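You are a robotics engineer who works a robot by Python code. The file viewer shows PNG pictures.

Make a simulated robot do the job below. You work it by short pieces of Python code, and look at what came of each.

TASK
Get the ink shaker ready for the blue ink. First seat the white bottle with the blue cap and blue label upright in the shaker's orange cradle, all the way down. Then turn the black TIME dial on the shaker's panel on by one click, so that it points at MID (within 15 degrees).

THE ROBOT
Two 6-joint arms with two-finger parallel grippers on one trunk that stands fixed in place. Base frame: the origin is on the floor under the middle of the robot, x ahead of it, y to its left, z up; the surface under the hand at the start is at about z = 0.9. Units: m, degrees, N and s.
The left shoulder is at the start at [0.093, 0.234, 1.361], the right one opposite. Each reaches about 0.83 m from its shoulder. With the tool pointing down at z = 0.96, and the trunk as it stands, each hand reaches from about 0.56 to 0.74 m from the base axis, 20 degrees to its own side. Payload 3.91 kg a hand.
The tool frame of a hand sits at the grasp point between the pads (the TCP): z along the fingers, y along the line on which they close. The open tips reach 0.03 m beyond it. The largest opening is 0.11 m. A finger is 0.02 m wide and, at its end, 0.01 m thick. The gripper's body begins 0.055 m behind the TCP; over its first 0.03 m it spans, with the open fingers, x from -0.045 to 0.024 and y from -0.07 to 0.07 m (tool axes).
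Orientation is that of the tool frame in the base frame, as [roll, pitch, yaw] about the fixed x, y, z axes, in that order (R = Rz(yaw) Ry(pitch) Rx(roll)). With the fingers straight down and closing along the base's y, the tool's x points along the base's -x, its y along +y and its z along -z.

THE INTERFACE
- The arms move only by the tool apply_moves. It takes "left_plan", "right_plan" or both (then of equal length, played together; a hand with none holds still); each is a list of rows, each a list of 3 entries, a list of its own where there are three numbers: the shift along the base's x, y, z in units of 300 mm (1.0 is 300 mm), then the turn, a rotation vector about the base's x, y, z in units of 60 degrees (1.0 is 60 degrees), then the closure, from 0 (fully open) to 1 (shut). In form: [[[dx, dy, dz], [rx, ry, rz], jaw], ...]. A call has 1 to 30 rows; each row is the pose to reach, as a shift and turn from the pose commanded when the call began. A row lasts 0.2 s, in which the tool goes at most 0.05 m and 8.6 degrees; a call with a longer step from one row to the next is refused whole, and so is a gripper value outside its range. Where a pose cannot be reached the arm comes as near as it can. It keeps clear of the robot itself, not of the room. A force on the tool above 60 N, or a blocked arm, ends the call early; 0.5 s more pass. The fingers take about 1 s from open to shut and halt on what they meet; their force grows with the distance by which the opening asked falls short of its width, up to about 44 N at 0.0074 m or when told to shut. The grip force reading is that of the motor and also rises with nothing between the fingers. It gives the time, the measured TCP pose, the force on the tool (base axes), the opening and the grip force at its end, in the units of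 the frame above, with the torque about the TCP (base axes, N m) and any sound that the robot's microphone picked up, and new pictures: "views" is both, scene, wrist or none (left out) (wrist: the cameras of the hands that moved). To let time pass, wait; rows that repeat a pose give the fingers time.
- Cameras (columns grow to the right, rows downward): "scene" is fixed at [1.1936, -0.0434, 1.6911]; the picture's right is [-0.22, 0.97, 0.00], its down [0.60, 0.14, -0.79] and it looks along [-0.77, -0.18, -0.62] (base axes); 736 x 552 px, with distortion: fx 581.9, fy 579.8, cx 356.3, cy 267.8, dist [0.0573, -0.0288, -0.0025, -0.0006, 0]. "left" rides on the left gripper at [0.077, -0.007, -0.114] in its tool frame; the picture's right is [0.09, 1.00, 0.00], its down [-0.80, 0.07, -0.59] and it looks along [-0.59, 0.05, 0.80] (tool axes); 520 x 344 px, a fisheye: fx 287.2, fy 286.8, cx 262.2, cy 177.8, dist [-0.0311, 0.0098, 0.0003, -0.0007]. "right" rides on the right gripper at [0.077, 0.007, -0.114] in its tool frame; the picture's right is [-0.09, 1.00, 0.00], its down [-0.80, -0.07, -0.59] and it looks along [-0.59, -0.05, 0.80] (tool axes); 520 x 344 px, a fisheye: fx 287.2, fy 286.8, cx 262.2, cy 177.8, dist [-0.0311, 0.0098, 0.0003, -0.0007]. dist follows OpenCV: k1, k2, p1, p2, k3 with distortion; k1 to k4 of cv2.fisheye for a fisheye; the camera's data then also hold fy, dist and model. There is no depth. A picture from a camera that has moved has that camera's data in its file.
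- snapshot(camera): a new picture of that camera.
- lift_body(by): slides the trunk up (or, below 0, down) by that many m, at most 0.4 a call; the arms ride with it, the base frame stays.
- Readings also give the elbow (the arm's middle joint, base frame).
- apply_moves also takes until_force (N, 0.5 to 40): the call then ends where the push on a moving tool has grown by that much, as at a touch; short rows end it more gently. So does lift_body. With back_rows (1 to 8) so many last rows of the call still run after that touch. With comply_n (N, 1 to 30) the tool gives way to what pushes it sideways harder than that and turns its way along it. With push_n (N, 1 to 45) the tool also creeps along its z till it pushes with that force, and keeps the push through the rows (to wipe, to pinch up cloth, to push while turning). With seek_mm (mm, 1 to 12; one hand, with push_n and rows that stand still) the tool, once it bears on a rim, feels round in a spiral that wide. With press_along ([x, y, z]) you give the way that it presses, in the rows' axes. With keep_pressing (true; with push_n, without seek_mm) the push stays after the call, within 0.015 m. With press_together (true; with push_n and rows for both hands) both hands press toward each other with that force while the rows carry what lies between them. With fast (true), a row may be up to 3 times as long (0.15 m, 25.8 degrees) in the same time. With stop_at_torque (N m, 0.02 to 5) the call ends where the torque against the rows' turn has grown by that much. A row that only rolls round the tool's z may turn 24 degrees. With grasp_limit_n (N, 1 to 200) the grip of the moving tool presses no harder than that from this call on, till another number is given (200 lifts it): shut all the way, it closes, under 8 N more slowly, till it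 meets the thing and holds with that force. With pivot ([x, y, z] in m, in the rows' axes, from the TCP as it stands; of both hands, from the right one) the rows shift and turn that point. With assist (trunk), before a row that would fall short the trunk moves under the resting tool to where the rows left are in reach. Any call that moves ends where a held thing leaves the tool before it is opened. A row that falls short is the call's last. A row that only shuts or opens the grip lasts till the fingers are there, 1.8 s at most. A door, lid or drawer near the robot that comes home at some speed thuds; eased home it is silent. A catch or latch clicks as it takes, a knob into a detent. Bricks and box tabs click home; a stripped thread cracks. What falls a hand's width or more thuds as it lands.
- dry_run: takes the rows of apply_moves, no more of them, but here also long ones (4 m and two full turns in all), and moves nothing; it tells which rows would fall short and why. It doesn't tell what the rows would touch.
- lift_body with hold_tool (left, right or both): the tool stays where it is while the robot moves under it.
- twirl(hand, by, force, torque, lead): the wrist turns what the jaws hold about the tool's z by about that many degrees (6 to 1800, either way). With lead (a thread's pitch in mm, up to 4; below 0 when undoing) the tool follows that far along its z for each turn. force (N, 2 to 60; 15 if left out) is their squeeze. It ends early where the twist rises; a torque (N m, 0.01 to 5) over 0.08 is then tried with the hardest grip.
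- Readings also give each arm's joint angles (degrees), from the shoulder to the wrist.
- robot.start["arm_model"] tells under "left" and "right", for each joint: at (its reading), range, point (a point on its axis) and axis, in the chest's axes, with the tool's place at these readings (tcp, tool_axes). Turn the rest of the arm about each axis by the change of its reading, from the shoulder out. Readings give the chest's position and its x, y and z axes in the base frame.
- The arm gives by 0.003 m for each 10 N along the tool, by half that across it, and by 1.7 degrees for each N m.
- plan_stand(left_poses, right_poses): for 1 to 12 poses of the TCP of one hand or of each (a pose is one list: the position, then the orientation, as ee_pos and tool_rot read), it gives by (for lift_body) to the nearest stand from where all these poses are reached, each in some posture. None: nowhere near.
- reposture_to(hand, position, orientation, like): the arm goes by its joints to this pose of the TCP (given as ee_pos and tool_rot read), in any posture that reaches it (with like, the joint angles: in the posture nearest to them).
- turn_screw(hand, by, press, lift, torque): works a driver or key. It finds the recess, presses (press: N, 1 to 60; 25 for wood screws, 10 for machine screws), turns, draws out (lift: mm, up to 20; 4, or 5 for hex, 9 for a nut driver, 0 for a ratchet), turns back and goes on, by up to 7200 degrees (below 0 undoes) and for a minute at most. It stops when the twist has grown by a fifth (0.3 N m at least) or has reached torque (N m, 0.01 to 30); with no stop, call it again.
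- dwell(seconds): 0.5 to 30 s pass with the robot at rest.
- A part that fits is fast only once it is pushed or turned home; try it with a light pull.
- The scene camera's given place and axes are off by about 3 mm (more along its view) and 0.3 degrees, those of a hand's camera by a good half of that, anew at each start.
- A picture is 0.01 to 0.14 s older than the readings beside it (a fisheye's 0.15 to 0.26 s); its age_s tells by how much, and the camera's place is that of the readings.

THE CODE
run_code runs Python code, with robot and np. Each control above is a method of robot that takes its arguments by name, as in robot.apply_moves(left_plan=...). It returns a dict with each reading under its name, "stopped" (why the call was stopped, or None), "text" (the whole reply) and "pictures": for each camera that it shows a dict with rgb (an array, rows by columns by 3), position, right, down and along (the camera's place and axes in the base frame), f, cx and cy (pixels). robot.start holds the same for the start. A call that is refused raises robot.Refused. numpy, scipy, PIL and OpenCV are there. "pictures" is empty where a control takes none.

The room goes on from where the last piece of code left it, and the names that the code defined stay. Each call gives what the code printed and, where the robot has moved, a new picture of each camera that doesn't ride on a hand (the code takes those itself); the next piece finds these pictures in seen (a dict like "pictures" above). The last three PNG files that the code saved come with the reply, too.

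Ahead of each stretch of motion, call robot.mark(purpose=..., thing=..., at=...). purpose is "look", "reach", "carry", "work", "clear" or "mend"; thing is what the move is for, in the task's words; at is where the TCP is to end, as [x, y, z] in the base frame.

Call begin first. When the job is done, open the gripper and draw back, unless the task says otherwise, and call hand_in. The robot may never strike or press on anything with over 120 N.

Request:
begin()

```text
The code runs in /workdir/runs/start0.
t: 0.0
left_ee_pos: [0.6427, 0.2333, 1.0226]
left_tool_rot: [179.9, -0.1, 180.0]
left_force: [-0.3, -0.1, 0.4]
left_wrist_torque: [0.02, -0.01, -0.01]
left_grip_width: 0.11
left_finger_force: 0.1
left_joint angles: [46.3, 10.3, 0.0, 64.6, 12.3, -109.7, 7.2]
left_elbow: [0.3594, 0.2661, 1.1381]
right_ee_pos: [0.3695, -0.4725, 1.1953]
right_tool_rot: [-179.9, -0.1, -179.9]
right_force: [-0.5, 0.6, -1.0]
right_wrist_torque: [0.01, -0.03, -0.01]
right_grip_width: 0.1098
right_finger_force: 0.1
right_joint angles: [-10.0, 109.5, 0.0, 116.8, 103.3, -72.4, 24.0]
right_elbow: [0.1004, -0.5664, 1.4683]
trunk travel left (down, up): [-0.85, 0.09]
chest position: [0.0053, -0.0006, 1.3543]
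chest axes: [[1.0, 0.0, -0.0039], [0.0, 1.0, 0.0015], [0.0039, -0.0015, 1.0]]
at 0 s; pictures: scene
```

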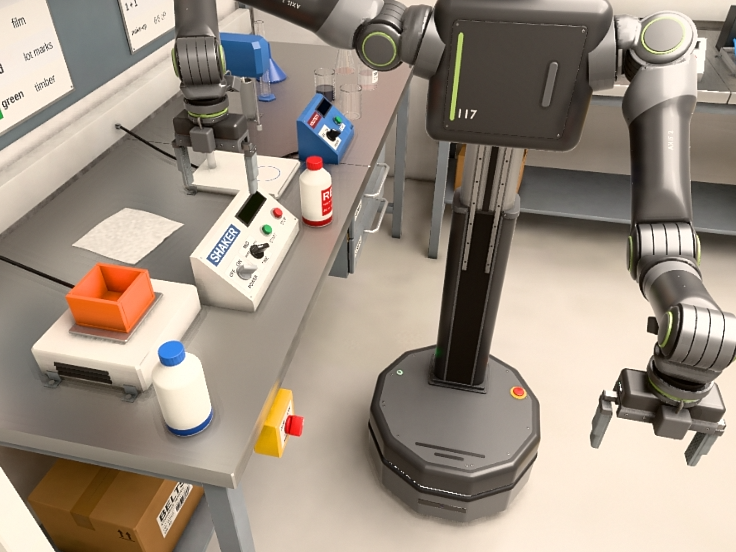

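```python
import numpy as np, cv2
from PIL import Image
print(robot.start.keys())
print(robot.start['arm_model'])
P={}
for c in ['scene','left','right']:
    r=robot.snapshot(camera=c)
    p=r['pictures'][c]; P[c]=p
    print(c,{k:v for k,v in p.items() if k!='rgb'})
Image.fromarray(P['right']['rgb']).resize((1040,688),Image.LANCZOS).save('right0.png')
Image.fromarray(P['left']['rgb']).resize((1040,688),Image.LANCZOS).save('left0.png')
Image.fromarray(P['scene']['rgb'][130:460,10:360]).resize((1400,1320),Image.LANCZOS).save('scene0.png')
```

```text
dict_keys(['stopped', 'text', 't', 'left_ee_pos', 'left_tool_rot', 'left_force', 'left_wrist_torque', 'left_grip_width', 'left_finger_force', 'left_joint angles', 'left_elbow', 'right_ee_pos', 'right_tool_rot', 'right_force', 'right_wrist_torque', 'right_grip_width', 'right_finger_force', 'right_joint angles', 'right_elbow', 'trunk travel left (down, up)', 'chest position', 'chest axes', 'pictures', 'arm_model'])
{'left': {'at': [46.34, 10.34, 0.0, 64.65, 12.3, -109.74, 7.18], 'range': [[-66.0, 170.0], [-23.0, 147.0], [0.0, 0.0], [2.0, 144.0], [-164.0, 164.0], [-115.0, 115.0], [-172.0, 172.0]], 'point': [[0.0748, 0.1671, 0.0002], [0.0873, 0.2358, 0.0054], [0.1633, 0.2465, -0.0662], [0.3545, 0.2679, -0.2192], [0.4482, 0.2604, -0.2056], [0.6319, 0.2373, -0.1378], [0.6323, 0.2372, -0.1928]], 'axis': [[0.0009, -0.9693, -0.2459], [0.6877, -0.1779, 0.7039], [0.0, 0.0, 0.0], [-0.0495, -0.9787, -0.199], [-0.9316, 0.1171, -0.3441], [-0.1251, -0.9921, 0.001], [-0.0066, 0.0019, 1.0]], 'slides': [False, False, False, False, False, False, False], 'tcp': [0.6332, 0.237, -0.3278], 'tool_axes': [[-1.0, 0.0001, -0.0066], [0.0001, 1.0, -0.0019], [0.0066, -0.0019, -1.0]]}, 'right': {'at': [-9.96, 109.54, 0.0, 116.84, 103.33, -72.44, 23.98], 'range':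 [[-66.0, 170.0], [-23.0, 147.0], [0.0, 0.0], [2.0, 144.0], [-164.0, 164.0], [-115.0, 115.0], [-172.0, 172.0]], 'point': [[0.0748, -0.1629, 0.0007], [0.0718, -0.2329, 0.0011], [0.0733, -0.3318, 0.0362], [0.0965, -0.5635, 0.1149], [0.1867, -0.5448, 0.0918], [0.3588, -0.4685, 0.0332], [0.3592, -0.4686, -0.0218]], 'axis': [[-0.001, -0.9685, 0.2489], [-0.9856, 0.043, 0.1637], [0.0, 0.0, 0.0], [0.1687, 0.3322, 0.928], [0.8729, 0.387, -0.2972], [0.4067, -0.9136, 0.0046], [0.0062, -0.0023, -1.0]], 'slides': [False, False, False, False, False, False, False], 'tcp': [0.36, -0.4689, -0.1568], 'tool_axes': [[-1.0, -0.0002, -0.0062], [-0.0002, 1.0, -0.0023], [0.0062, -0.0023, -1.0]]}}
scene {'position': array([ 1.1936, -0.0434,  1.6911]), 'right': array([-0.223 ,  0.9748,  0.    ]), 'down': array([ 0.5997,  0.1372, -0.7884]), 'along': array([-0.7686, -0.1758, -0.6152]), 'f': 581.9, 'cx': 356.3, 'cy': 267.8, 'fy': 579.8, 'dist': array([ 0.0573, -0.0288, -0.0025, -0.0006,  0.    ]), 'model': 'radial', 'age_s': 0.104}
left {'position': array([0.5646, 0.2264, 1.137 ]), 'right': array([-8.760e-02,  9.961e-01,  9.000e-04]), 'down': array([0.8019, 0.07  , 0.5933]), 'along': array([ 0.5909,  0.0526, -0.805 ]), 'f': 287.2, 'cx': 262.2, 'cy': 177.8, 'fy': 286.8, 'dist': array([-0.0311,  0.0098,  0.0003, -0.0007]), 'model': 'fisheye', 'age_s': 0.179}
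right {'position': array([ 0.2926, -0.4662,  1.3075]), 'right': array([0.0874, 0.9961, 0.0015]), 'down': array([ 0.8022, -0.0712,  0.5928]), 'along': array([ 0.5906, -0.0505, -0.8053]), 'f': 287.2, 'cx': 262.2, 'cy': 177.8, 'fy': 286.8, 'dist': array([-0.0311,  0.0098,  0.0003, -0.0007]), 'model': 'fisheye', 'age_s': 0.215}
at 0 s; pictures: right0.png, left0.png, scene0.png
```

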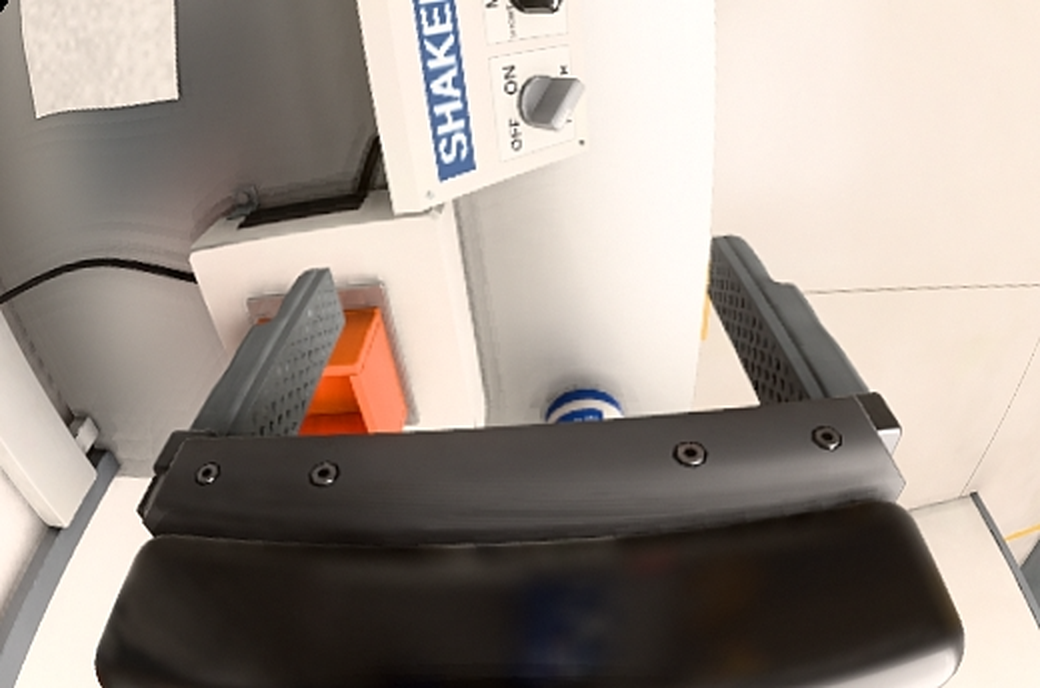

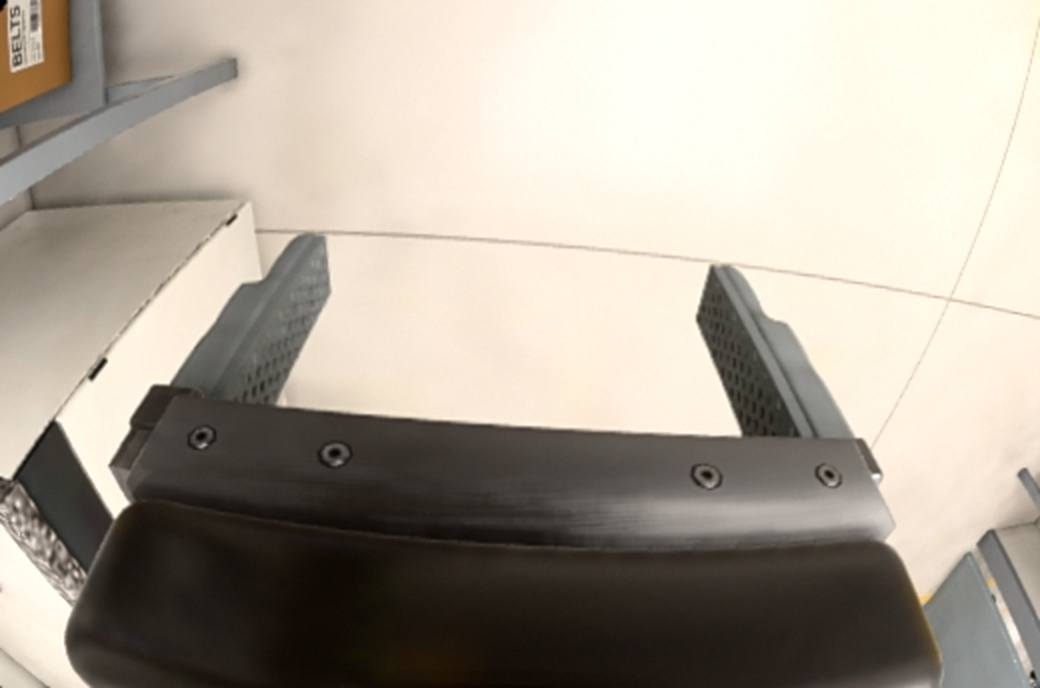

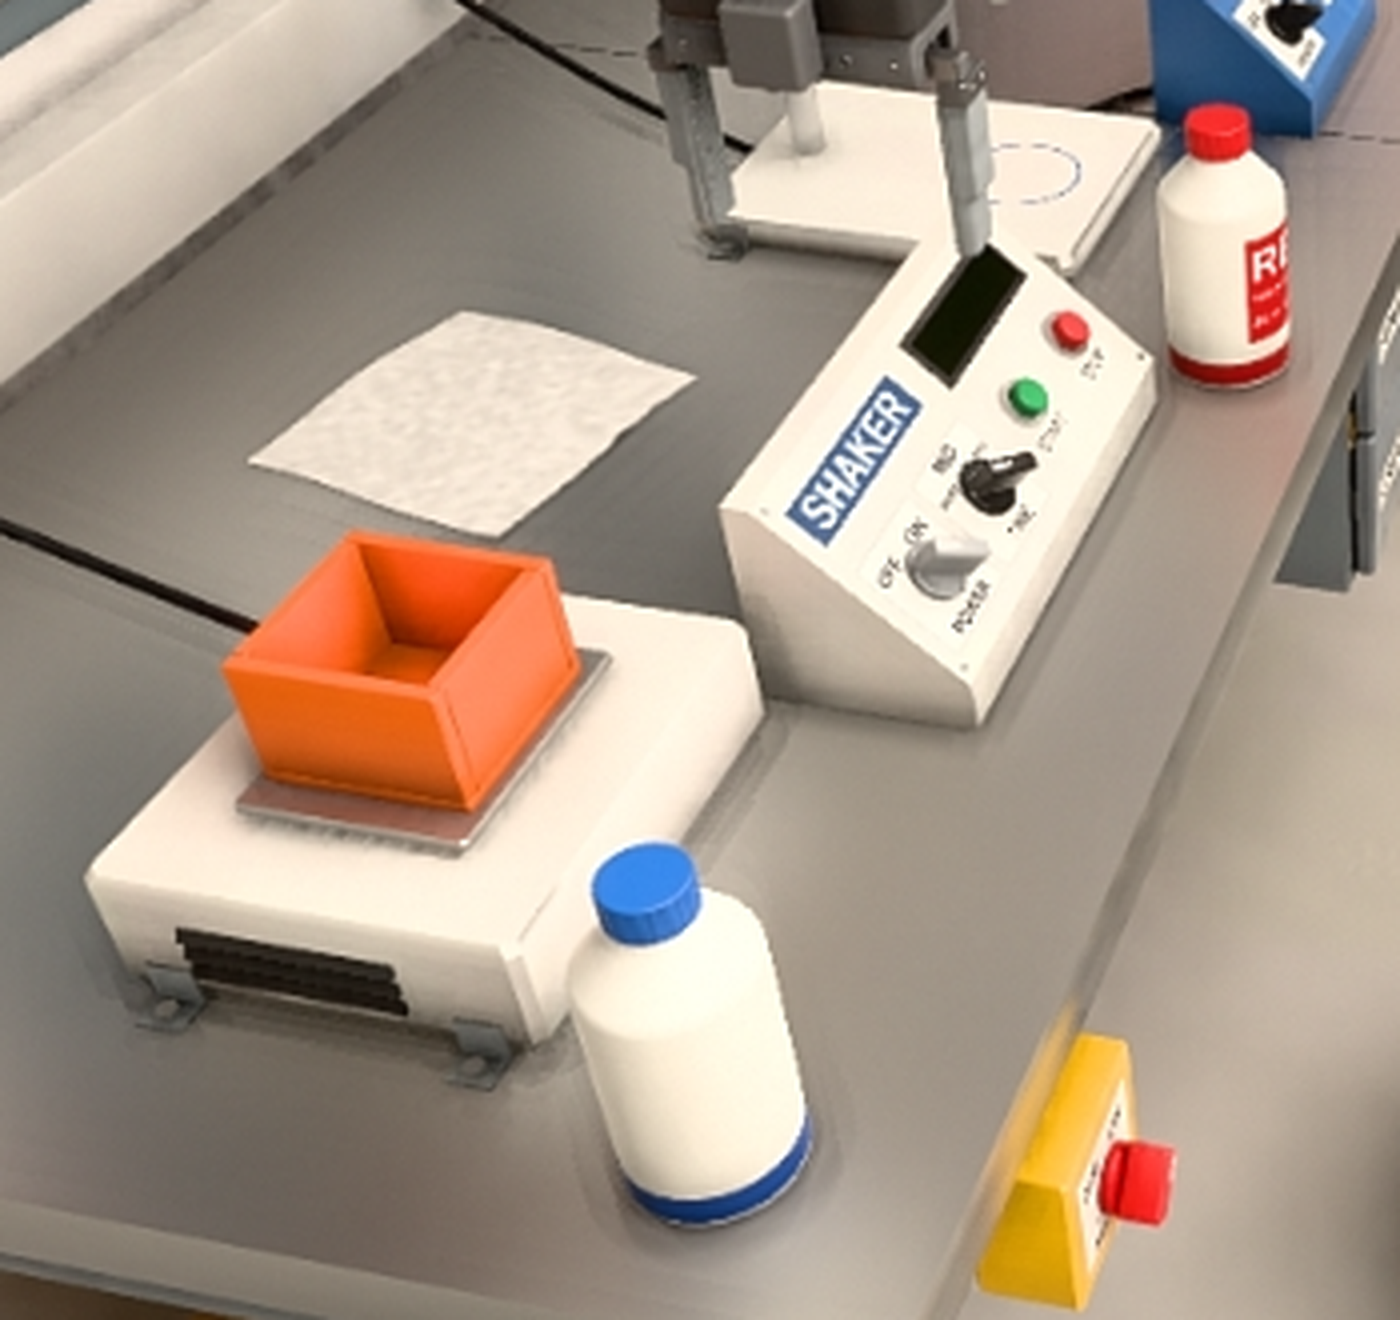

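```python
def ray(p,u,v):
    K=np.array([[p['f'],0,p['cx']],[0,p.get('fy',p['f']),p['cy']],[0,0,1.]])
    pt=np.array([[[u,v]]],float)
    if p['model']=='fisheye': n=cv2.fisheye.undistortPoints(pt,K,np.array(p['dist'],float).reshape(4,1))[0,0]
    else: n=cv2.undistortPoints(pt,K,np.array(p['dist'],float))[0,0]
    d=n[0]*np.array(p['right'])+n[1]*np.array(p['down'])+np.array(p['along'])
    return np.array(p['position'],float),d/np.linalg.norm(d)
def proj(p,X):
    X=np.atleast_2d(np.array(X,float))-p['position']
    c=np.stack([X@p['right'],X@p['down'],X@p['along']],1)
    K=np.array([[p['f'],0,p['cx']],[0,p.get('fy',p['f']),p['cy']],[0,0,1.]])
    if p['model']=='fisheye': o,_=cv2.fisheye.projectPoints(c.reshape(-1,1,3),np.zeros(3),np.zeros(3),K,np.array(p['dist'],float).reshape(4,1))
    else: o,_=cv2.projectPoints(c.reshape(-1,1,3),np.zeros(3),np.zeros(3),K,np.array(p['dist'],float))
    return o.reshape(-1,2)
def onz(p,u,v,z):
    o,d=ray(p,u,v); return o+d*(z-o[2])/d[2]
def tri(*obs):
    A=np.zeros((3,3));b=np.zeros(3);rs=[]
    for p,u,v in obs:
        o,d=ray(p,u,v);M=np.eye(3)-np.outer(d,d);A+=M;b+=M@o;rs.append((o,M))
    X=np.linalg.solve(A,b)
    return X,[round(float(np.linalg.norm(M@(X-o))),4) for o,M in rs]
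from PIL import ImageDraw
def crop(p,x0,y0,x1,y1,s,name,pts=None,grid=10,lines=None,gamma=1.0):
    a=p['rgb'][y0:y1,x0:x1]
    if gamma!=1.0: a=(255*(a/255.)**gamma).astype(np.uint8)
    im=Image.fromarray(a).resize(((x1-x0)*s,(y1-y0)*s),Image.BICUBIC)
    d=ImageDraw.Draw(im)
    f=lambda u,v:((u-x0+.5)*s,(v-y0+.5)*s)
    if grid:
        for u in range((x0//grid+1)*grid,x1,grid):
            X=f(u,0)[0]; d.line([X,0,X,8],fill=(255,0,255)); d.text((X+2,8),str(u),fill=(255,0,255))
        for v in range((y0//grid+1)*grid,y1,grid):
            Y=f(0,v)[1]; d.line([0,Y,8,Y],fill=(255,0,255)); d.text((10,Y-5),str(v),fill=(255,0,255))
    if pts is not None:
        for u,v in pts:
            X,Y=f(u,v); d.ellipse([X-2,Y-2,X+2,Y+2],outline=(0,255,0))
    if lines is not None:
        for L in lines:
            d.line([f(u,v) for u,v in L],fill=(0,255,0))
    im.save(name)
S=P['scene'];Rr=P['right']
crop(S,180,180,310,320,9,'a.png')
crop(Rr,170,0,310,120,9,'b.png')
crop(S,55,255,225,445,6,'c.png')
```

```text
at 0 s; pictures: a.png, b.png, c.png
```

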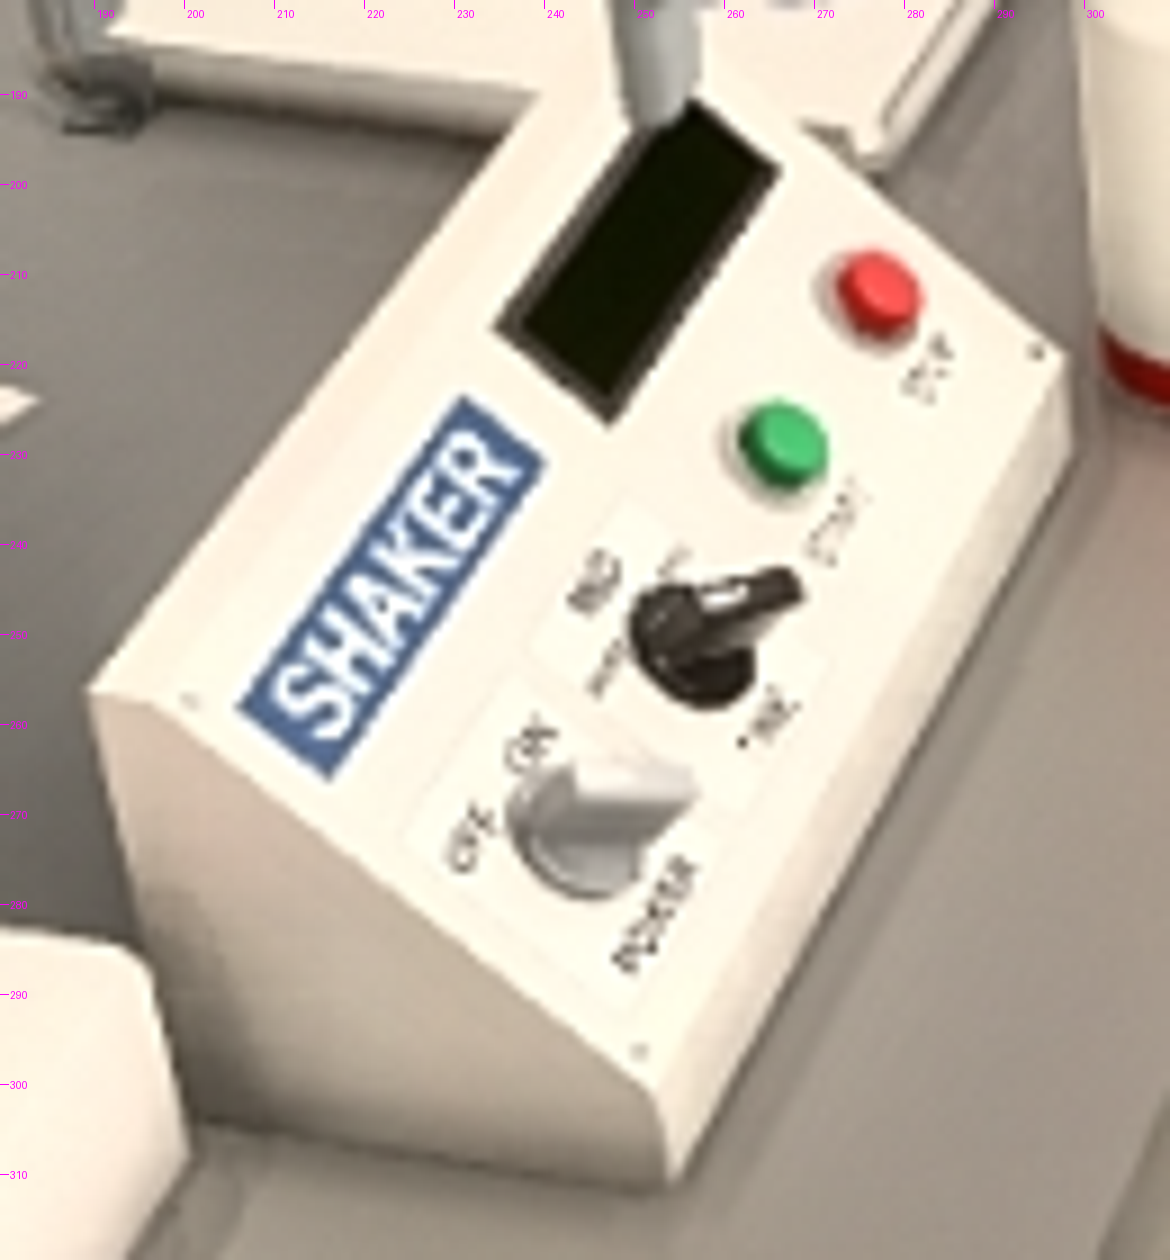

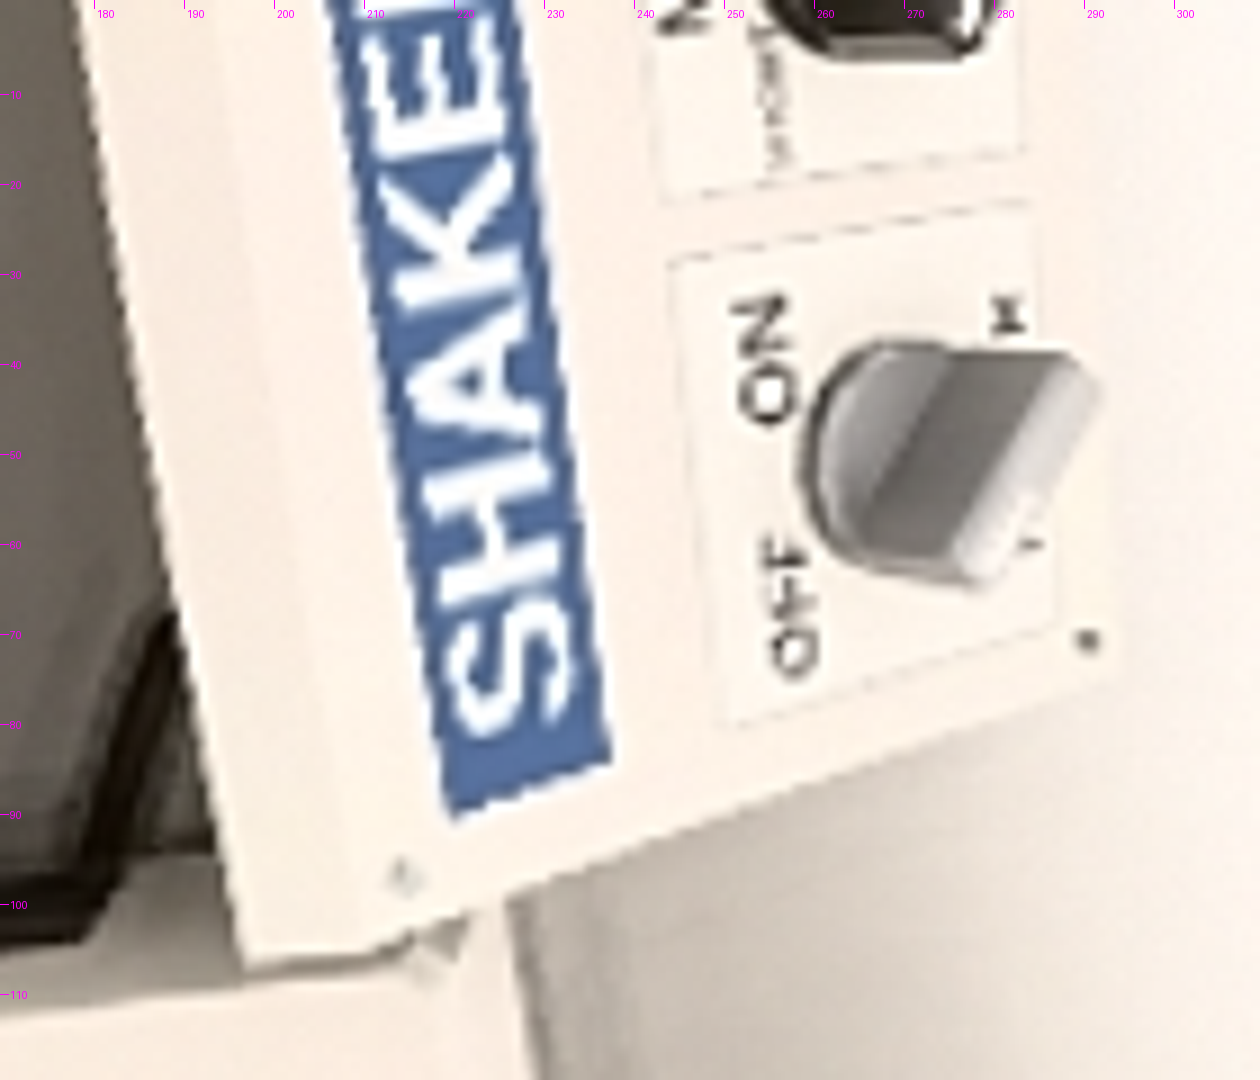

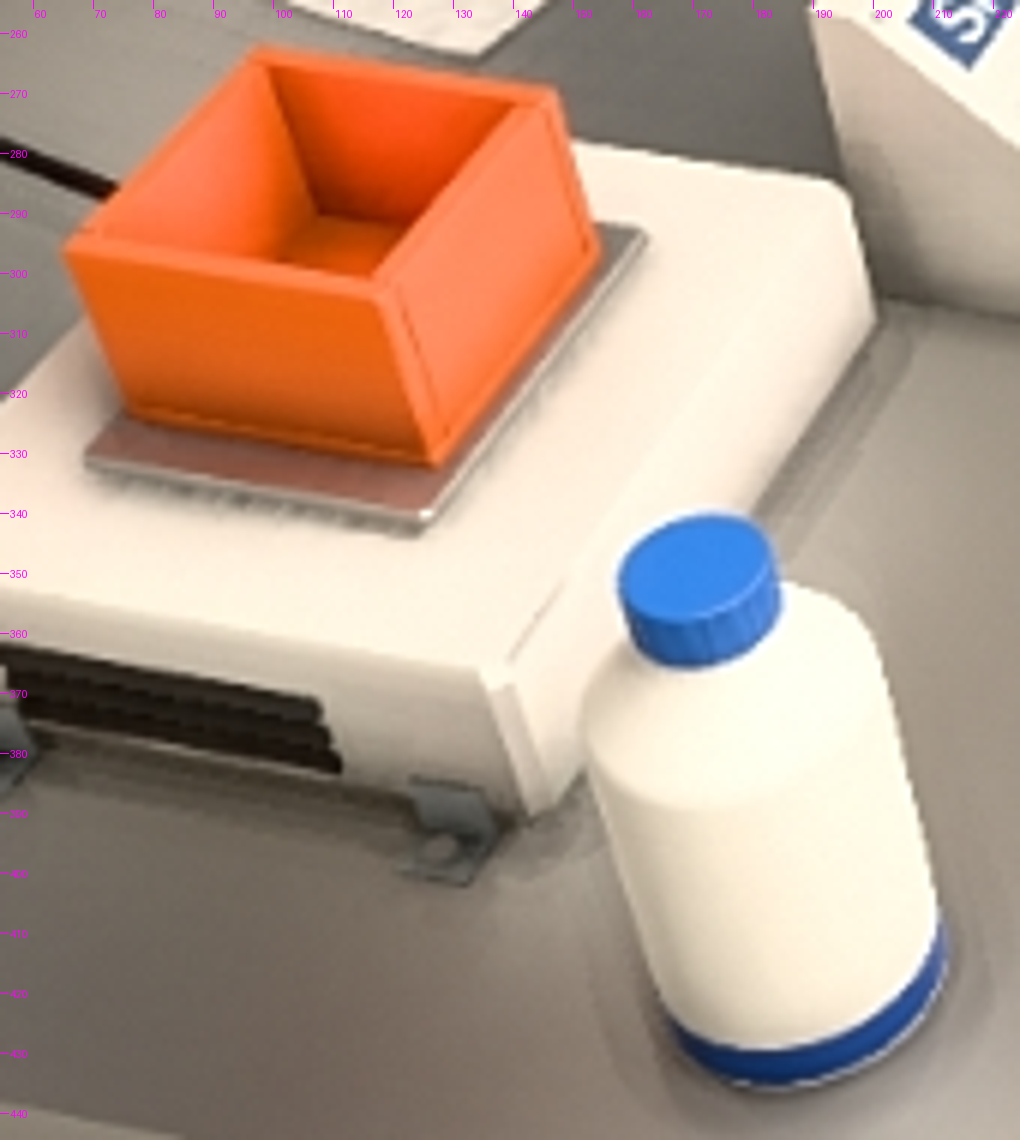

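```python
for n,a,b in [('screwTL',(200.7,257.3),(214.4,96.8)),('screwBL',(250.6,296.2),(290.3,70.6)),('labTL',(205.5,258.1),(219.8,91)),('labBL',(216.1,266.2),(237.6,84.2)),('backtop',(189.3,256),(196.8,107)),]:
    print(n,tri((S,*a),(Rr,*b)))
crop(Rr,110,120,330,230,6,'a.png')
crop(Rr,255,180,325,225,16,'b.png',grid=5)
```

```text
screwTL (array([ 0.39255542, -0.52759708,  1.02216307]), [0.0026, 0.0026])
screwBL (array([ 0.392362  , -0.43871827,  0.9418076 ]), [0.001, 0.001])
labTL (array([ 0.38787294, -0.52116914,  1.01807787]), [0.0022, 0.0022])
labBL (array([ 0.38737226, -0.50288609,  1.00144327]), [0.0018, 0.0018])
backtop (array([ 0.39974984, -0.5469826 ,  1.02714236]), [0.0022, 0.0022])
at 0 s; pictures: a.png, b.png
```

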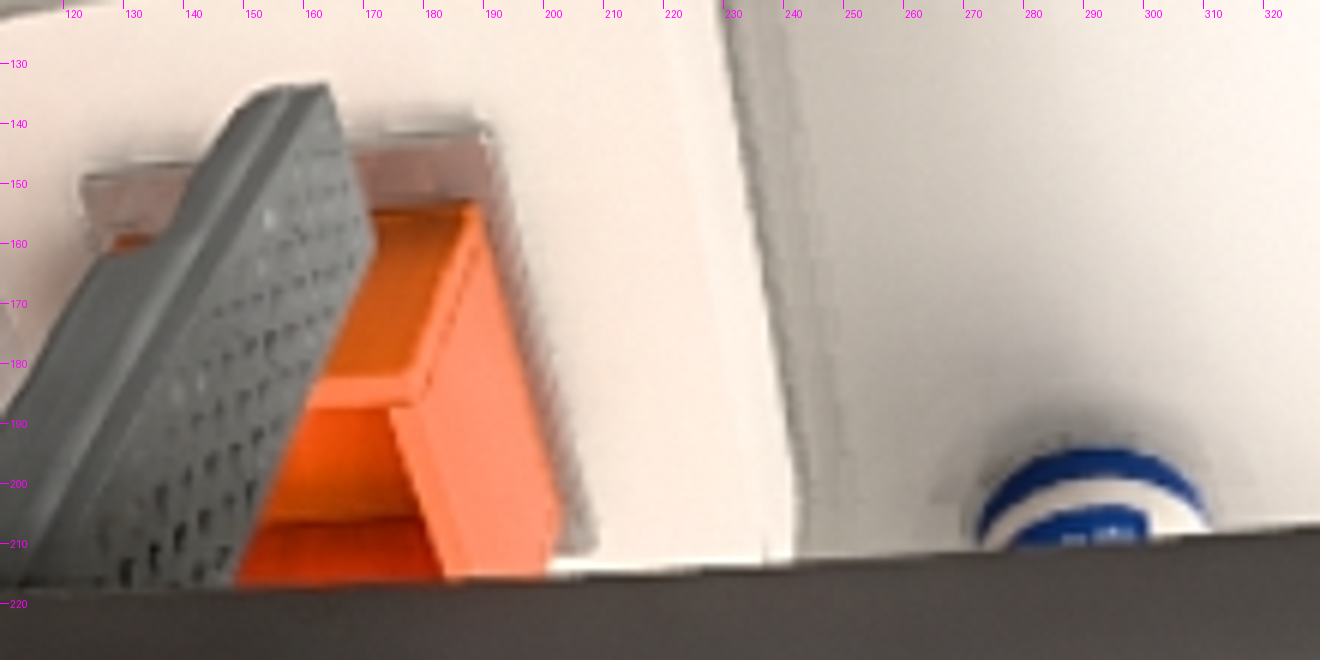

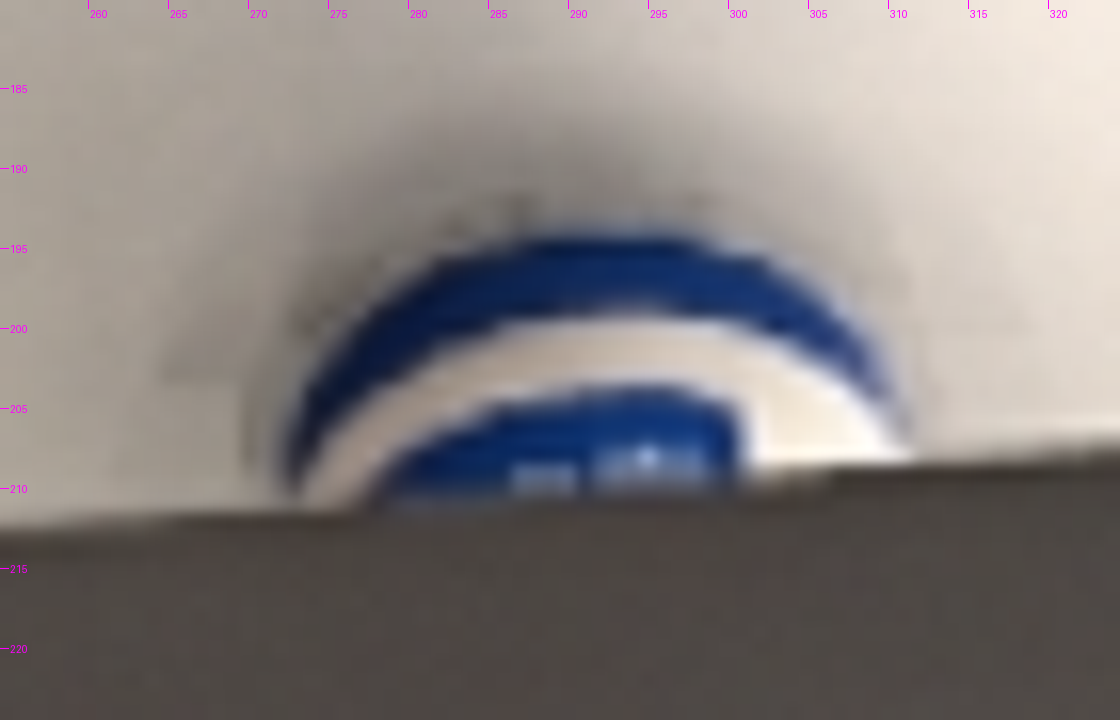

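```python
for n,a,b in [('top -x+y',(147,269.3),(179.5,182.3)),('bot -x+y',(154.5,296),(189,153)),('bot +x+y',(127.5,332.3),(203.5,207)),('plate -x+y',(162.5,292.5),(191,141))]:
    print(n,tri((S,*a),(Rr,*b)))
for z in [1.0,1.01,1.02,1.03]:
    print(z,[onz(S,*q,z).round(4) for q in [(147,269.3),(96,261.7),(64.8,295.7),(118.5,303.3)]])
print('console foot', onz(S,254.5,311.8,0.9), onz(S,298.8,229.5,0.9))
from scipy.optimize import least_squares
base_s=[(166.5,426.5),(170,430.7),(175,434),(182,435.7),(190,435),(198,432),(205,427),(210,420.5),(212.3,413)]
base_r=[(272,208),(274,202.5),(278,198.3),(283,195.5),(288,194.3),(293,194),(298,194.6),(303,196.5),(308,200.5)]
for z in [0.89,0.895,0.9,0.905]:
    for p,pts in [(S,base_s),(Rr,base_r)]:
        X=np.array([onz(p,u,v,z)[:2] for u,v in pts])
        f=least_squares(lambda q:np.linalg.norm(X-q[:2],axis=1)-q[2],[*X.mean(0),0.03])
        print(z,f.x.round(4),np.abs(f.fun).max().round(4))
for z in [1.02,1.03,1.04,1.05,1.06]:
    print(z,onz(S,170.3,348.7,z).round(4))
```

```text
top -x+y (array([ 0.48137872, -0.58235054,  1.05000756]), [0.0035, 0.0035])
bot -x+y (array([ 0.47988931, -0.58369299,  0.98648014]), [0.0033, 0.0033])
bot +x+y (array([ 0.57687473, -0.58297095,  0.98642766]), [0.0022, 0.0022])
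plate -x+y (array([ 0.46367431, -0.57755538,  0.98294159]), [0.0029, 0.0029])
1.0 [array([ 0.4244, -0.6292,  1.    ]), array([ 0.4246, -0.7358,  1.    ]), array([ 0.5275, -0.7325,  1.    ]), array([ 0.5251, -0.629 ,  1.    ])]
1.01 [array([ 0.4355, -0.6208,  1.01  ]), array([ 0.4357, -0.7257,  1.01  ]), array([ 0.5372, -0.7225,  1.01  ]), array([ 0.5348, -0.6206,  1.01  ])]
1.02 [array([ 0.4467, -0.6123,  1.02  ]), array([ 0.4468, -0.7157,  1.02  ]), array([ 0.5468, -0.7125,  1.02  ]), array([ 0.5445, -0.6121,  1.02  ])]
1.03 [array([ 0.4578, -0.6038,  1.03  ]), array([ 0.4579, -0.7057,  1.03  ]), array([ 0.5565, -0.7026,  1.03  ]), array([ 0.5541, -0.6036,  1.03  ])]
console foot [ 0.39172262 -0.43671903  0.9       ] [ 0.08937579 -0.4381578   0.9       ]
0.89 [ 0.6521 -0.4544  0.0376] 0.0004
0.89 [ 0.6794 -0.4423  0.0379] 0.0004
0.895 [ 0.6555 -0.4518  0.0374] 0.0004
0.895 [ 0.6747 -0.4425  0.0375] 0.0004
0.9 [ 0.6589 -0.4493  0.0371] 0.0004
0.9 [ 0.6701 -0.4428  0.037 ] 0.0004
0.905 [ 0.6623 -0.4467  0.0369] 0.0004
0.905 [ 0.6655 -0.4431  0.0366] 0.0004
1.02 [ 0.6247 -0.4752  1.02  ]
1.03 [ 0.6331 -0.4688  1.03  ]
1.04 [ 0.6416 -0.4623  1.04  ]
1.05 [ 0.6501 -0.4559  1.05  ]
1.06 [ 0.6586 -0.4495  1.06  ]
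at 0 s; pictures: none, as the robot has not moved
```

```python
from scipy.spatial.transform import Rotation as Rot
def circ(c,r,n=(0,0,1),N=60):
    n=np.array(n,float);n/=np.linalg.norm(n);a=np.cross(n,[0,1,0.]) if abs(n[1])<0.95 else np.cross(n,[1,0,0.]);a/=np.linalg.norm(a);b=np.cross(n,a)
    t=np.linspace(0,2*np.pi,N);return np.array(c)+r*(np.outer(np.cos(t),a)+np.outer(np.sin(t),b))
bx,by,z0=0.6589,-0.4493,0.9
L=[proj(S,circ((bx,by,z0+h),r)) for h,r in [(0,0.037),(0.115,0.037),(0.160,0.0178),(0.142,0.0178)]]
crop(S,140,330,225,445,10,'a.png',lines=L)
crop(S,140,330,225,445,10,'b.png',gamma=3.0)
# cradle fit in scene only, top z given
def box(cx,cy,yaw,hx,hy,z):
    c,s=np.cos(yaw),np.sin(yaw)
    return np.array([[cx+c*a*hx-s*b*hy,cy+s*a*hx+c*b*hy,z] for a,b in [(-1,1),(-1,-1),(1,-1),(1,1),(-1,1)]])
for z in [1.04,1.045,1.05]:
    print(z,[onz(S,*q,z).round(4)[:2] for q in [(147,269.3),(96,261.7),(64.8,295.7),(118.5,303.3)]],'inner',[onz(S,*q,z).round(4)[:2] for q in [(140.3,271.5),(99,265.3),(72.5,293.5),(115.5,299.7)]])
crop(S,55,250,170,345,10,'c.png')
am=robot.start['arm_model']['right']
chest0=np.array(robot.start['chest position']);chA=np.array(robot.start['chest axes'])
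def fk(q,chest=None,axes=None):
    chest=chest0 if chest is None else chest; axes=chA if axes is None else axes
    T=np.eye(4);pts=[]
    for i in range(7):
        ax=np.array(am['axis'][i]);p=np.array(am['point'][i])
        pts.append((T@np.r_[p,1])[:3])
        if np.linalg.norm(ax)<.5: continue
        R=Rot.from_rotvec(ax/np.linalg.norm(ax)*np.radians(q[i]-am['at'][i])).as_matrix()
        M=np.eye(4);M[:3,:3]=R;M[:3,3]=p-R@p;T=T@M
    tcp=(T@np.r_[am['tcp'],1])[:3];Rt=T[:3,:3]@np.array(am['tool_axes']).T
    C=axes.T
    return chest+C@tcp,C@Rt,[chest+C@p for p in pts]
print(fk(am['at']))
```

```text
1.04 [array([ 0.4689, -0.5953]), array([ 0.4691, -0.6957]), array([ 0.5661, -0.6926]), array([ 0.5638, -0.5951])] inner [array([ 0.4774, -0.6037]), array([ 0.4775, -0.6845]), array([ 0.5581, -0.6836]), array([ 0.5566, -0.6049])]
1.045 [array([ 0.4745, -0.5911]), array([ 0.4746, -0.6907]), array([ 0.5709, -0.6876]), array([ 0.5686, -0.5909])] inner [array([ 0.4829, -0.5994]), array([ 0.483 , -0.6795]), array([ 0.563 , -0.6787]), array([ 0.5615, -0.6006])]
1.05 [array([ 0.48  , -0.5869]), array([ 0.4802, -0.6857]), array([ 0.5757, -0.6826]), array([ 0.5735, -0.5867])] inner [array([ 0.4884, -0.5951]), array([ 0.4885, -0.6746]), array([ 0.5679, -0.6737]), array([ 0.5664, -0.5963])]
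(array([ 0.36468848, -0.4692648 ,  1.19539265]), array([[-1.00002418e+00, -2.08970000e-04,  2.30000000e-03],
       [-1.90700000e-04,  1.00000345e+00, -8.00000000e-04],
       [-2.30030000e-03, -7.99220000e-04, -1.00002763e+00]]), [array([ 0.08010273, -0.16350105,  1.35446393]), array([ 0.07710429, -0.23350165,  1.35477063]), array([ 0.07874118, -0.3324543 ,  1.38971643]), array([ 0.10224811, -0.56427235,  1.4679784 ]), array([ 0.19235802, -0.5455377 ,  1.44455467]), array([ 0.36422948, -0.4691498 ,  1.38539793]), array([ 0.36441498, -0.4691673 ,  1.33039622])])
at 0 s; pictures: a.png, b.png, c.png
```

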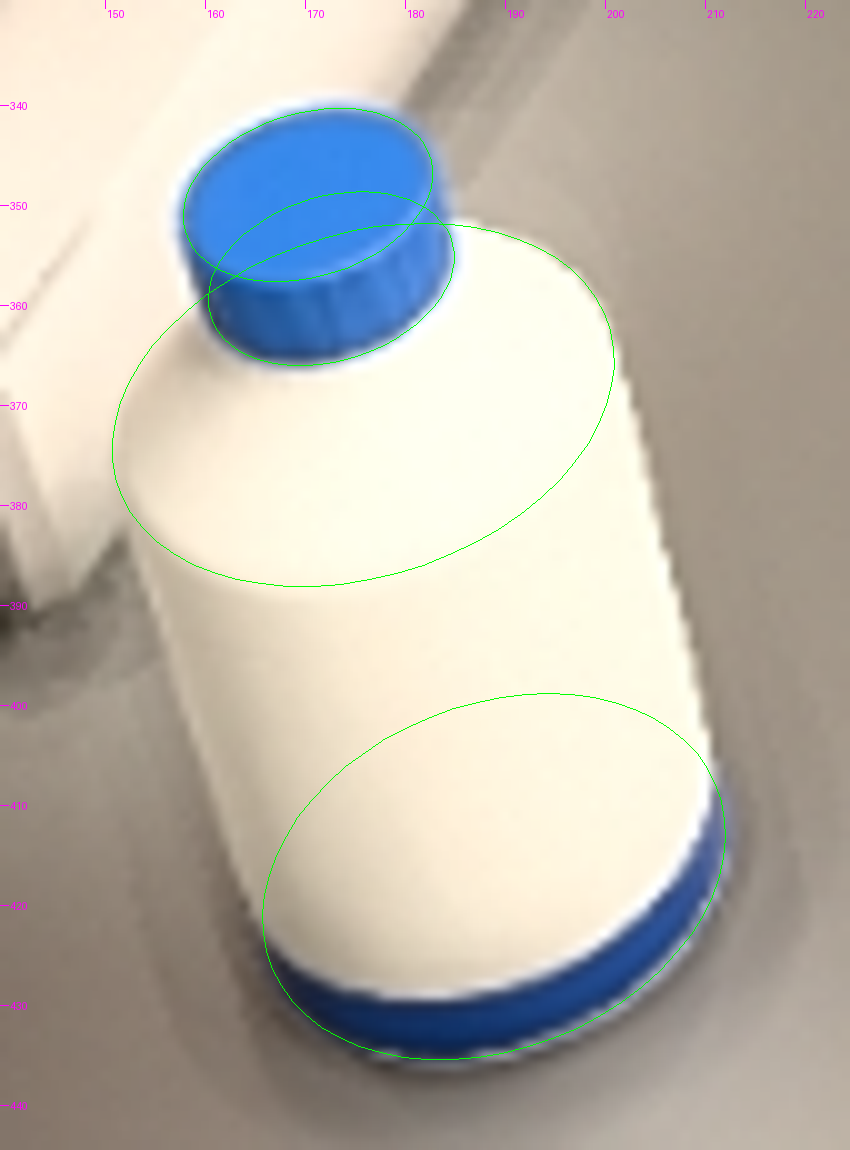

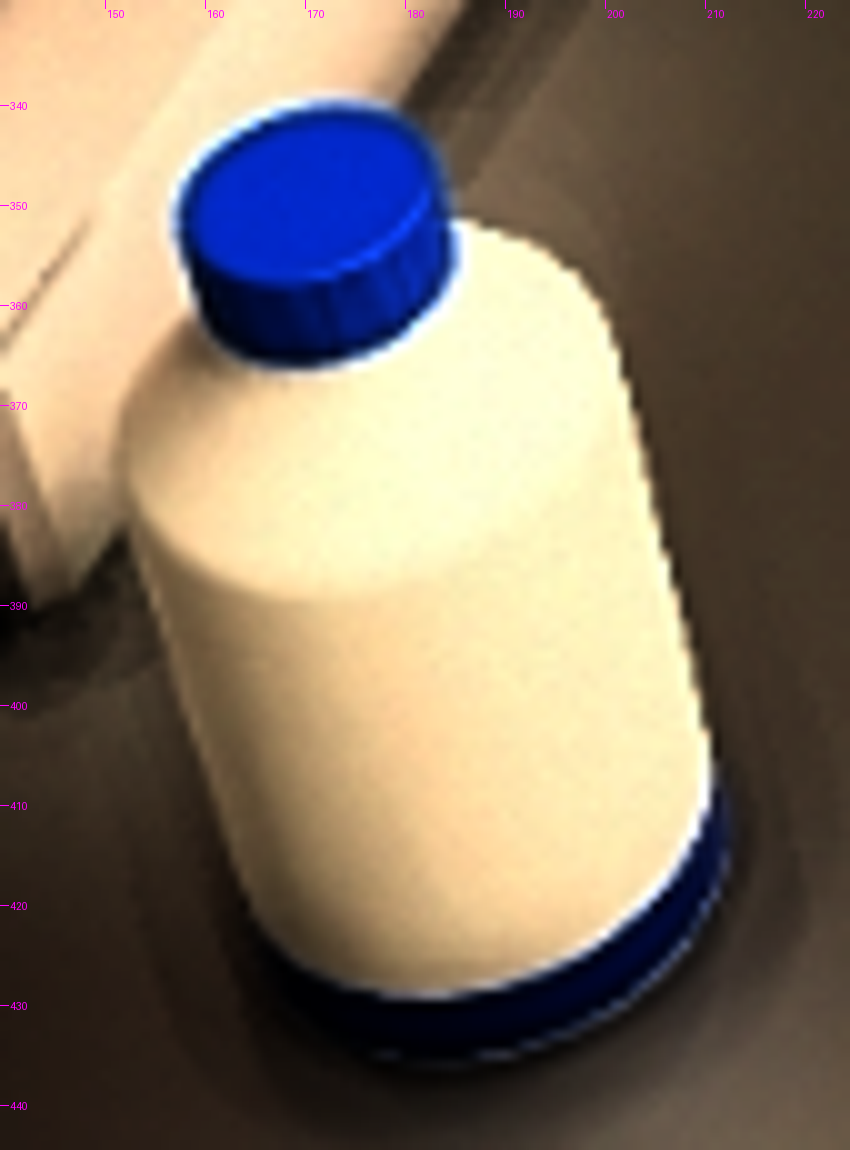

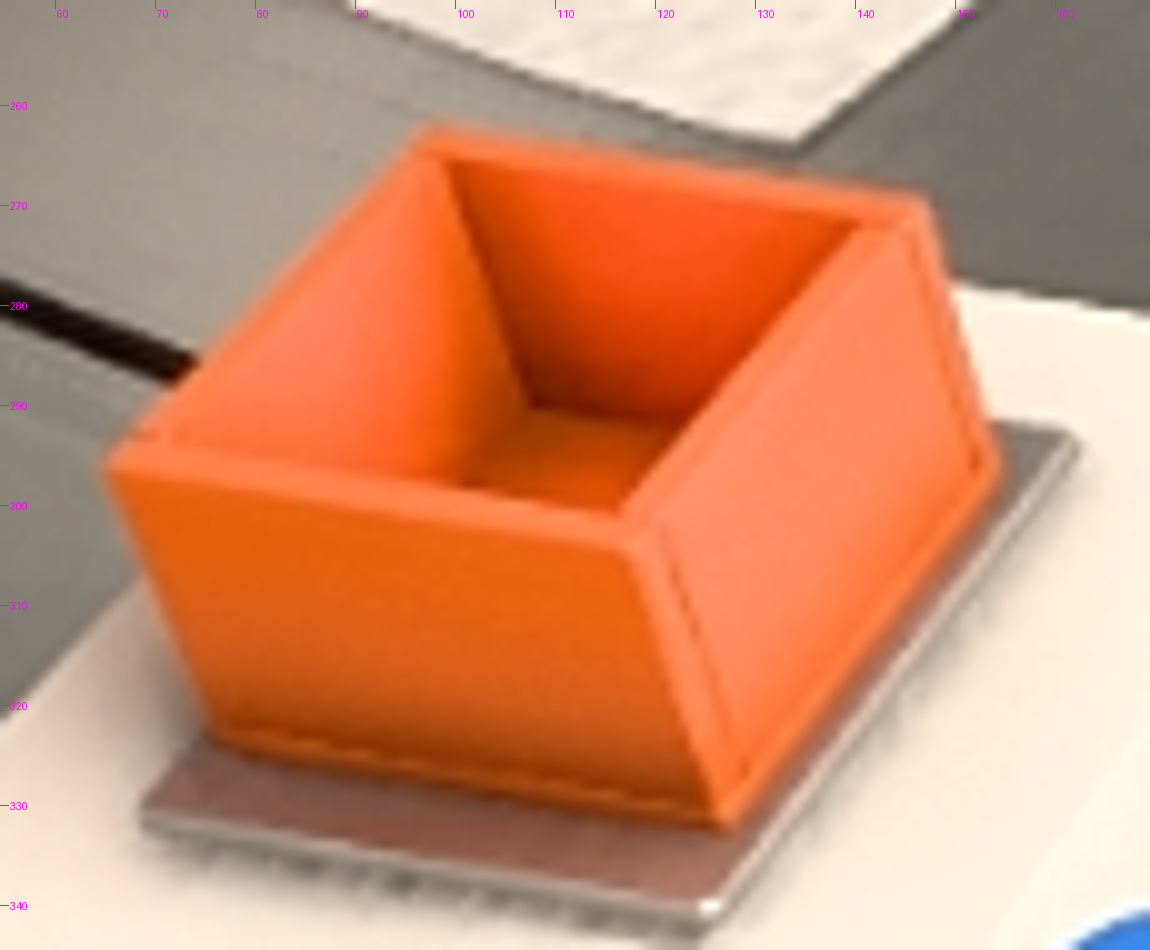

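```python
rng=np.array(am['range']);free=[0,1,3,4,5,6]
def ik(pos,R,q0,dz=0.0,bounded=True):
    ch=chest0+[0.004,-0.003,dz]
    def f(x):
        q=np.zeros(7);q[free]=x
        p,Rt,_=fk(q,ch)
        return np.r_[(p-pos)*10,Rot.from_matrix(Rt@R.T).as_rotvec()]
    x0=np.clip(np.array(q0,float)[free],rng[free,0]+.01,rng[free,1]-.01)
    s=least_squares(f,x0,bounds=(rng[free,0],rng[free,1])) if bounded else least_squares(f,x0)
    q=np.zeros(7);q[free]=s.x
    return q,np.linalg.norm(s.fun[:3])/10,np.degrees(np.linalg.norm(s.fun[3:])),fk(q,ch)[2]
def Rdown(yaw): return Rot.from_euler('z',yaw,degrees=True).as_matrix()@np.diag([-1.,1,-1])
q0=np.array(am['at'])
np.set_printoptions(suppress=True,precision=4,linewidth=160)
for dz in [0,-0.05,-0.1,0.05]:
    print('dz',dz)
    q=q0
    for n,p in [('mid',(0.52,-0.46,1.16)),('above',(0.664,-0.445,1.12)),('grasp',(0.664,-0.445,1.018)),('lift',(0.65,-0.46,1.19)),('over',(0.528,-0.633,1.19)),('seat',(0.528,-0.633,1.11)),('out',(0.528,-0.633,1.20))]:
        q,e,er,pts=ik(np.array(p),Rdown(0),q,dz)
        print(n,q.round(0),round(e,4),round(er,1),pts[3].round(3))
poses=[[0.664,-0.445,1.018,180,0,180],[0.664,-0.445,1.12,180,0,180],[0.65,-0.46,1.19,180,0,180],[0.528,-0.633,1.19,180,0,180],[0.528,-0.633,1.11,180,0,180]]
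print(robot.plan_stand(right_poses=poses)['text'])
```

```text
dz 0
mid [  31.   55.    0.   94.   61. -115.   13.] 0.0025 7.3 [ 0.248 -0.509  1.201]
above [  58.   34.    0.   46.   25. -108.  -10.] 0.0 0.0 [ 0.388 -0.388  1.238]
grasp [ 54.  30.   0.  35.  23. -93. -13.] 0.0 0.0 [ 0.382 -0.373  1.21 ]
lift [  60.   39.    0.   52.   30. -115.   -9.] 0.0039 2.3 [ 0.385 -0.41   1.262]
over [  46.   61.    0.   55.   47. -114.  -21.] 0.0 0.0 [ 0.281 -0.521  1.275]
seat [  39.   58.    0.   53.   46. -105.  -22.] 0.0 0.0 [ 0.27  -0.514  1.238]
out [  47.   62.    0.   55.   46. -115.  -21.] 0.0 0.0 [ 0.283 -0.521  1.28 ]
dz -0.05
mid [  34.   60.    0.   96.   68. -115.   17.] 0.0038 10.6 [ 0.249 -0.524  1.183]
above [  62.   36.    0.   47.   26. -113.  -10.] 0.0 0.0 [ 0.396 -0.391  1.212]
grasp [  55.   32.    0.   42.   24. -101.  -11.] 0.0 0.0 [ 0.383 -0.382  1.17 ]
lift [  62.   42.    0.   56.   36. -115.   -7.] 0.0097 9.0 [ 0.382 -0.424  1.229]
over [  48.   65.    0.   58.   51. -115.  -19.] 0.002 4.6 [ 0.275 -0.53   1.247]
seat [  43.   60.    0.   55.   47. -111.  -21.] 0.0 0.0 [ 0.276 -0.52   1.211]
out [  48.   66.    0.   59.   52. -115.  -19.] 0.0024 5.7 [ 0.273 -0.532  1.251]
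dz -0.1
mid [-35. 147.   0.  92. 160. -44. -16.] 0.0132 13.6 [ 0.226 -0.44   1.499]
above [-39. 147.   0.  99. 164.  -5. -22.] 0.1001 40.0 [ 0.238 -0.442  1.488]
grasp [-58. 147.   0.  90.  69.  29.  77.] 0.113 44.0 [ 0.282 -0.457  1.43 ]
lift [-41. 147.   0.  83.  22.  32. 127.] 0.0543 40.7 [ 0.243 -0.444  1.483]
over [-59. 147.   0.  46.  -9.  73. 142.] 0.0043 4.6 [ 0.283 -0.458  1.429]
seat [-65. 147.   0.  53.  -4.  60. 139.] 0.0061 6.3 [ 0.292 -0.463  1.407]
out [-58. 147.   0.  45.  -9.  74. 142.] 0.0043 4.7 [ 0.281 -0.457  1.431]
dz 0.05
mid [  29.   49.    0.   91.   53. -115.    9.] 0.0013 3.6 [ 0.249 -0.489  1.221]
above [  55.   32.    0.   42.   24. -101.  -11.] 0.0 0.0 [ 0.383 -0.382  1.27 ]
grasp [ 57.  28.   0.  21.  22. -82. -16.] 0.0 0.0 [ 0.393 -0.36   1.268]
lift [  57.   37.    0.   50.   28. -112.  -10.] 0.0 0.0 [ 0.38  -0.404  1.289]
over [  41.   59.    0.   54.   47. -108.  -21.] 0.0 0.0 [ 0.273 -0.518  1.301]
seat [ 36.  55.   0.  50.  45. -99. -23.] 0.0 0.0 [ 0.269 -0.506  1.268]
out [  42.   60.    0.   55.   47. -110.  -21.] 0.0 0.0 [ 0.274 -0.519  1.306]
by: None
at 0 s; pictures: scene
```

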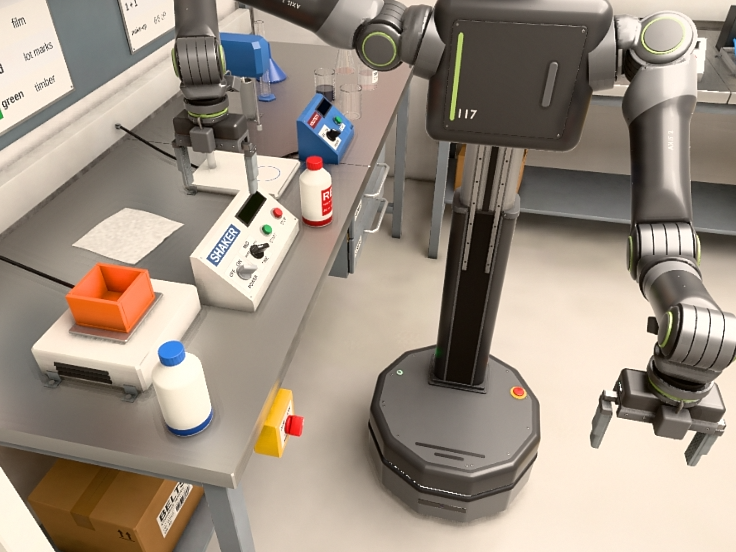

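```python
for p in poses+[[0.664,-0.445,1.03,180,0,180],[0.664,-0.445,1.05,180,0,180],[0.664,-0.445,1.09,180,0,180],[0.6,-0.55,1.18,180,0,180]]:
    print(p,robot.plan_stand(right_poses=[p])['text'])
st={'pos':np.array(robot.start['right_ee_pos']),'R':Rot.from_euler('xyz',robot.start['right_tool_rot'],degrees=True).as_matrix()}
def rows_from(ps,Rs,js,pos0=None,R0=None):
    pos0=st['pos'] if pos0 is None else pos0;R0=st['R'] if R0 is None else R0
    return [[((np.array(p)-pos0)/0.3).tolist(),(Rot.from_matrix(R@R0.T).as_rotvec(degrees=True)/60).tolist(),float(j)] for p,R,j in zip(ps,Rs,js)]
ps=[(0.45,-0.465,1.18),(0.52,-0.46,1.16),(0.6,-0.45,1.14),(0.664,-0.445,1.12),(0.664,-0.445,1.018)]
r=robot.dry_run(right_plan=rows_from(ps,[Rdown(0)]*5,[0]*5));print(r['text'])
```

```text
[0.664, -0.445, 1.018, 180, 0, 180] by: None
[0.664, -0.445, 1.12, 180, 0, 180] by: None
[0.65, -0.46, 1.19, 180, 0, 180] by: None
[0.528, -0.633, 1.19, 180, 0, 180] by: 0.0
[0.528, -0.633, 1.11, 180, 0, 180] by: 0.0
[0.664, -0.445, 1.03, 180, 0, 180] by: None
[0.664, -0.445, 1.05, 180, 0, 180] by: None
[0.664, -0.445, 1.09, 180, 0, 180] by: None
[0.6, -0.55, 1.18, 180, 0, 180] by: None
right hand would fall short: row 1, 2, 3, 4, 5 (row 1: joint 2 at its end (1 is at the shoulder); short by 0.007 m and 0.0 degrees; another posture of the arm reaches the last pose; with assist the robot looks for a place from which the rows are in reach)
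at 0 s; pictures: scene
```

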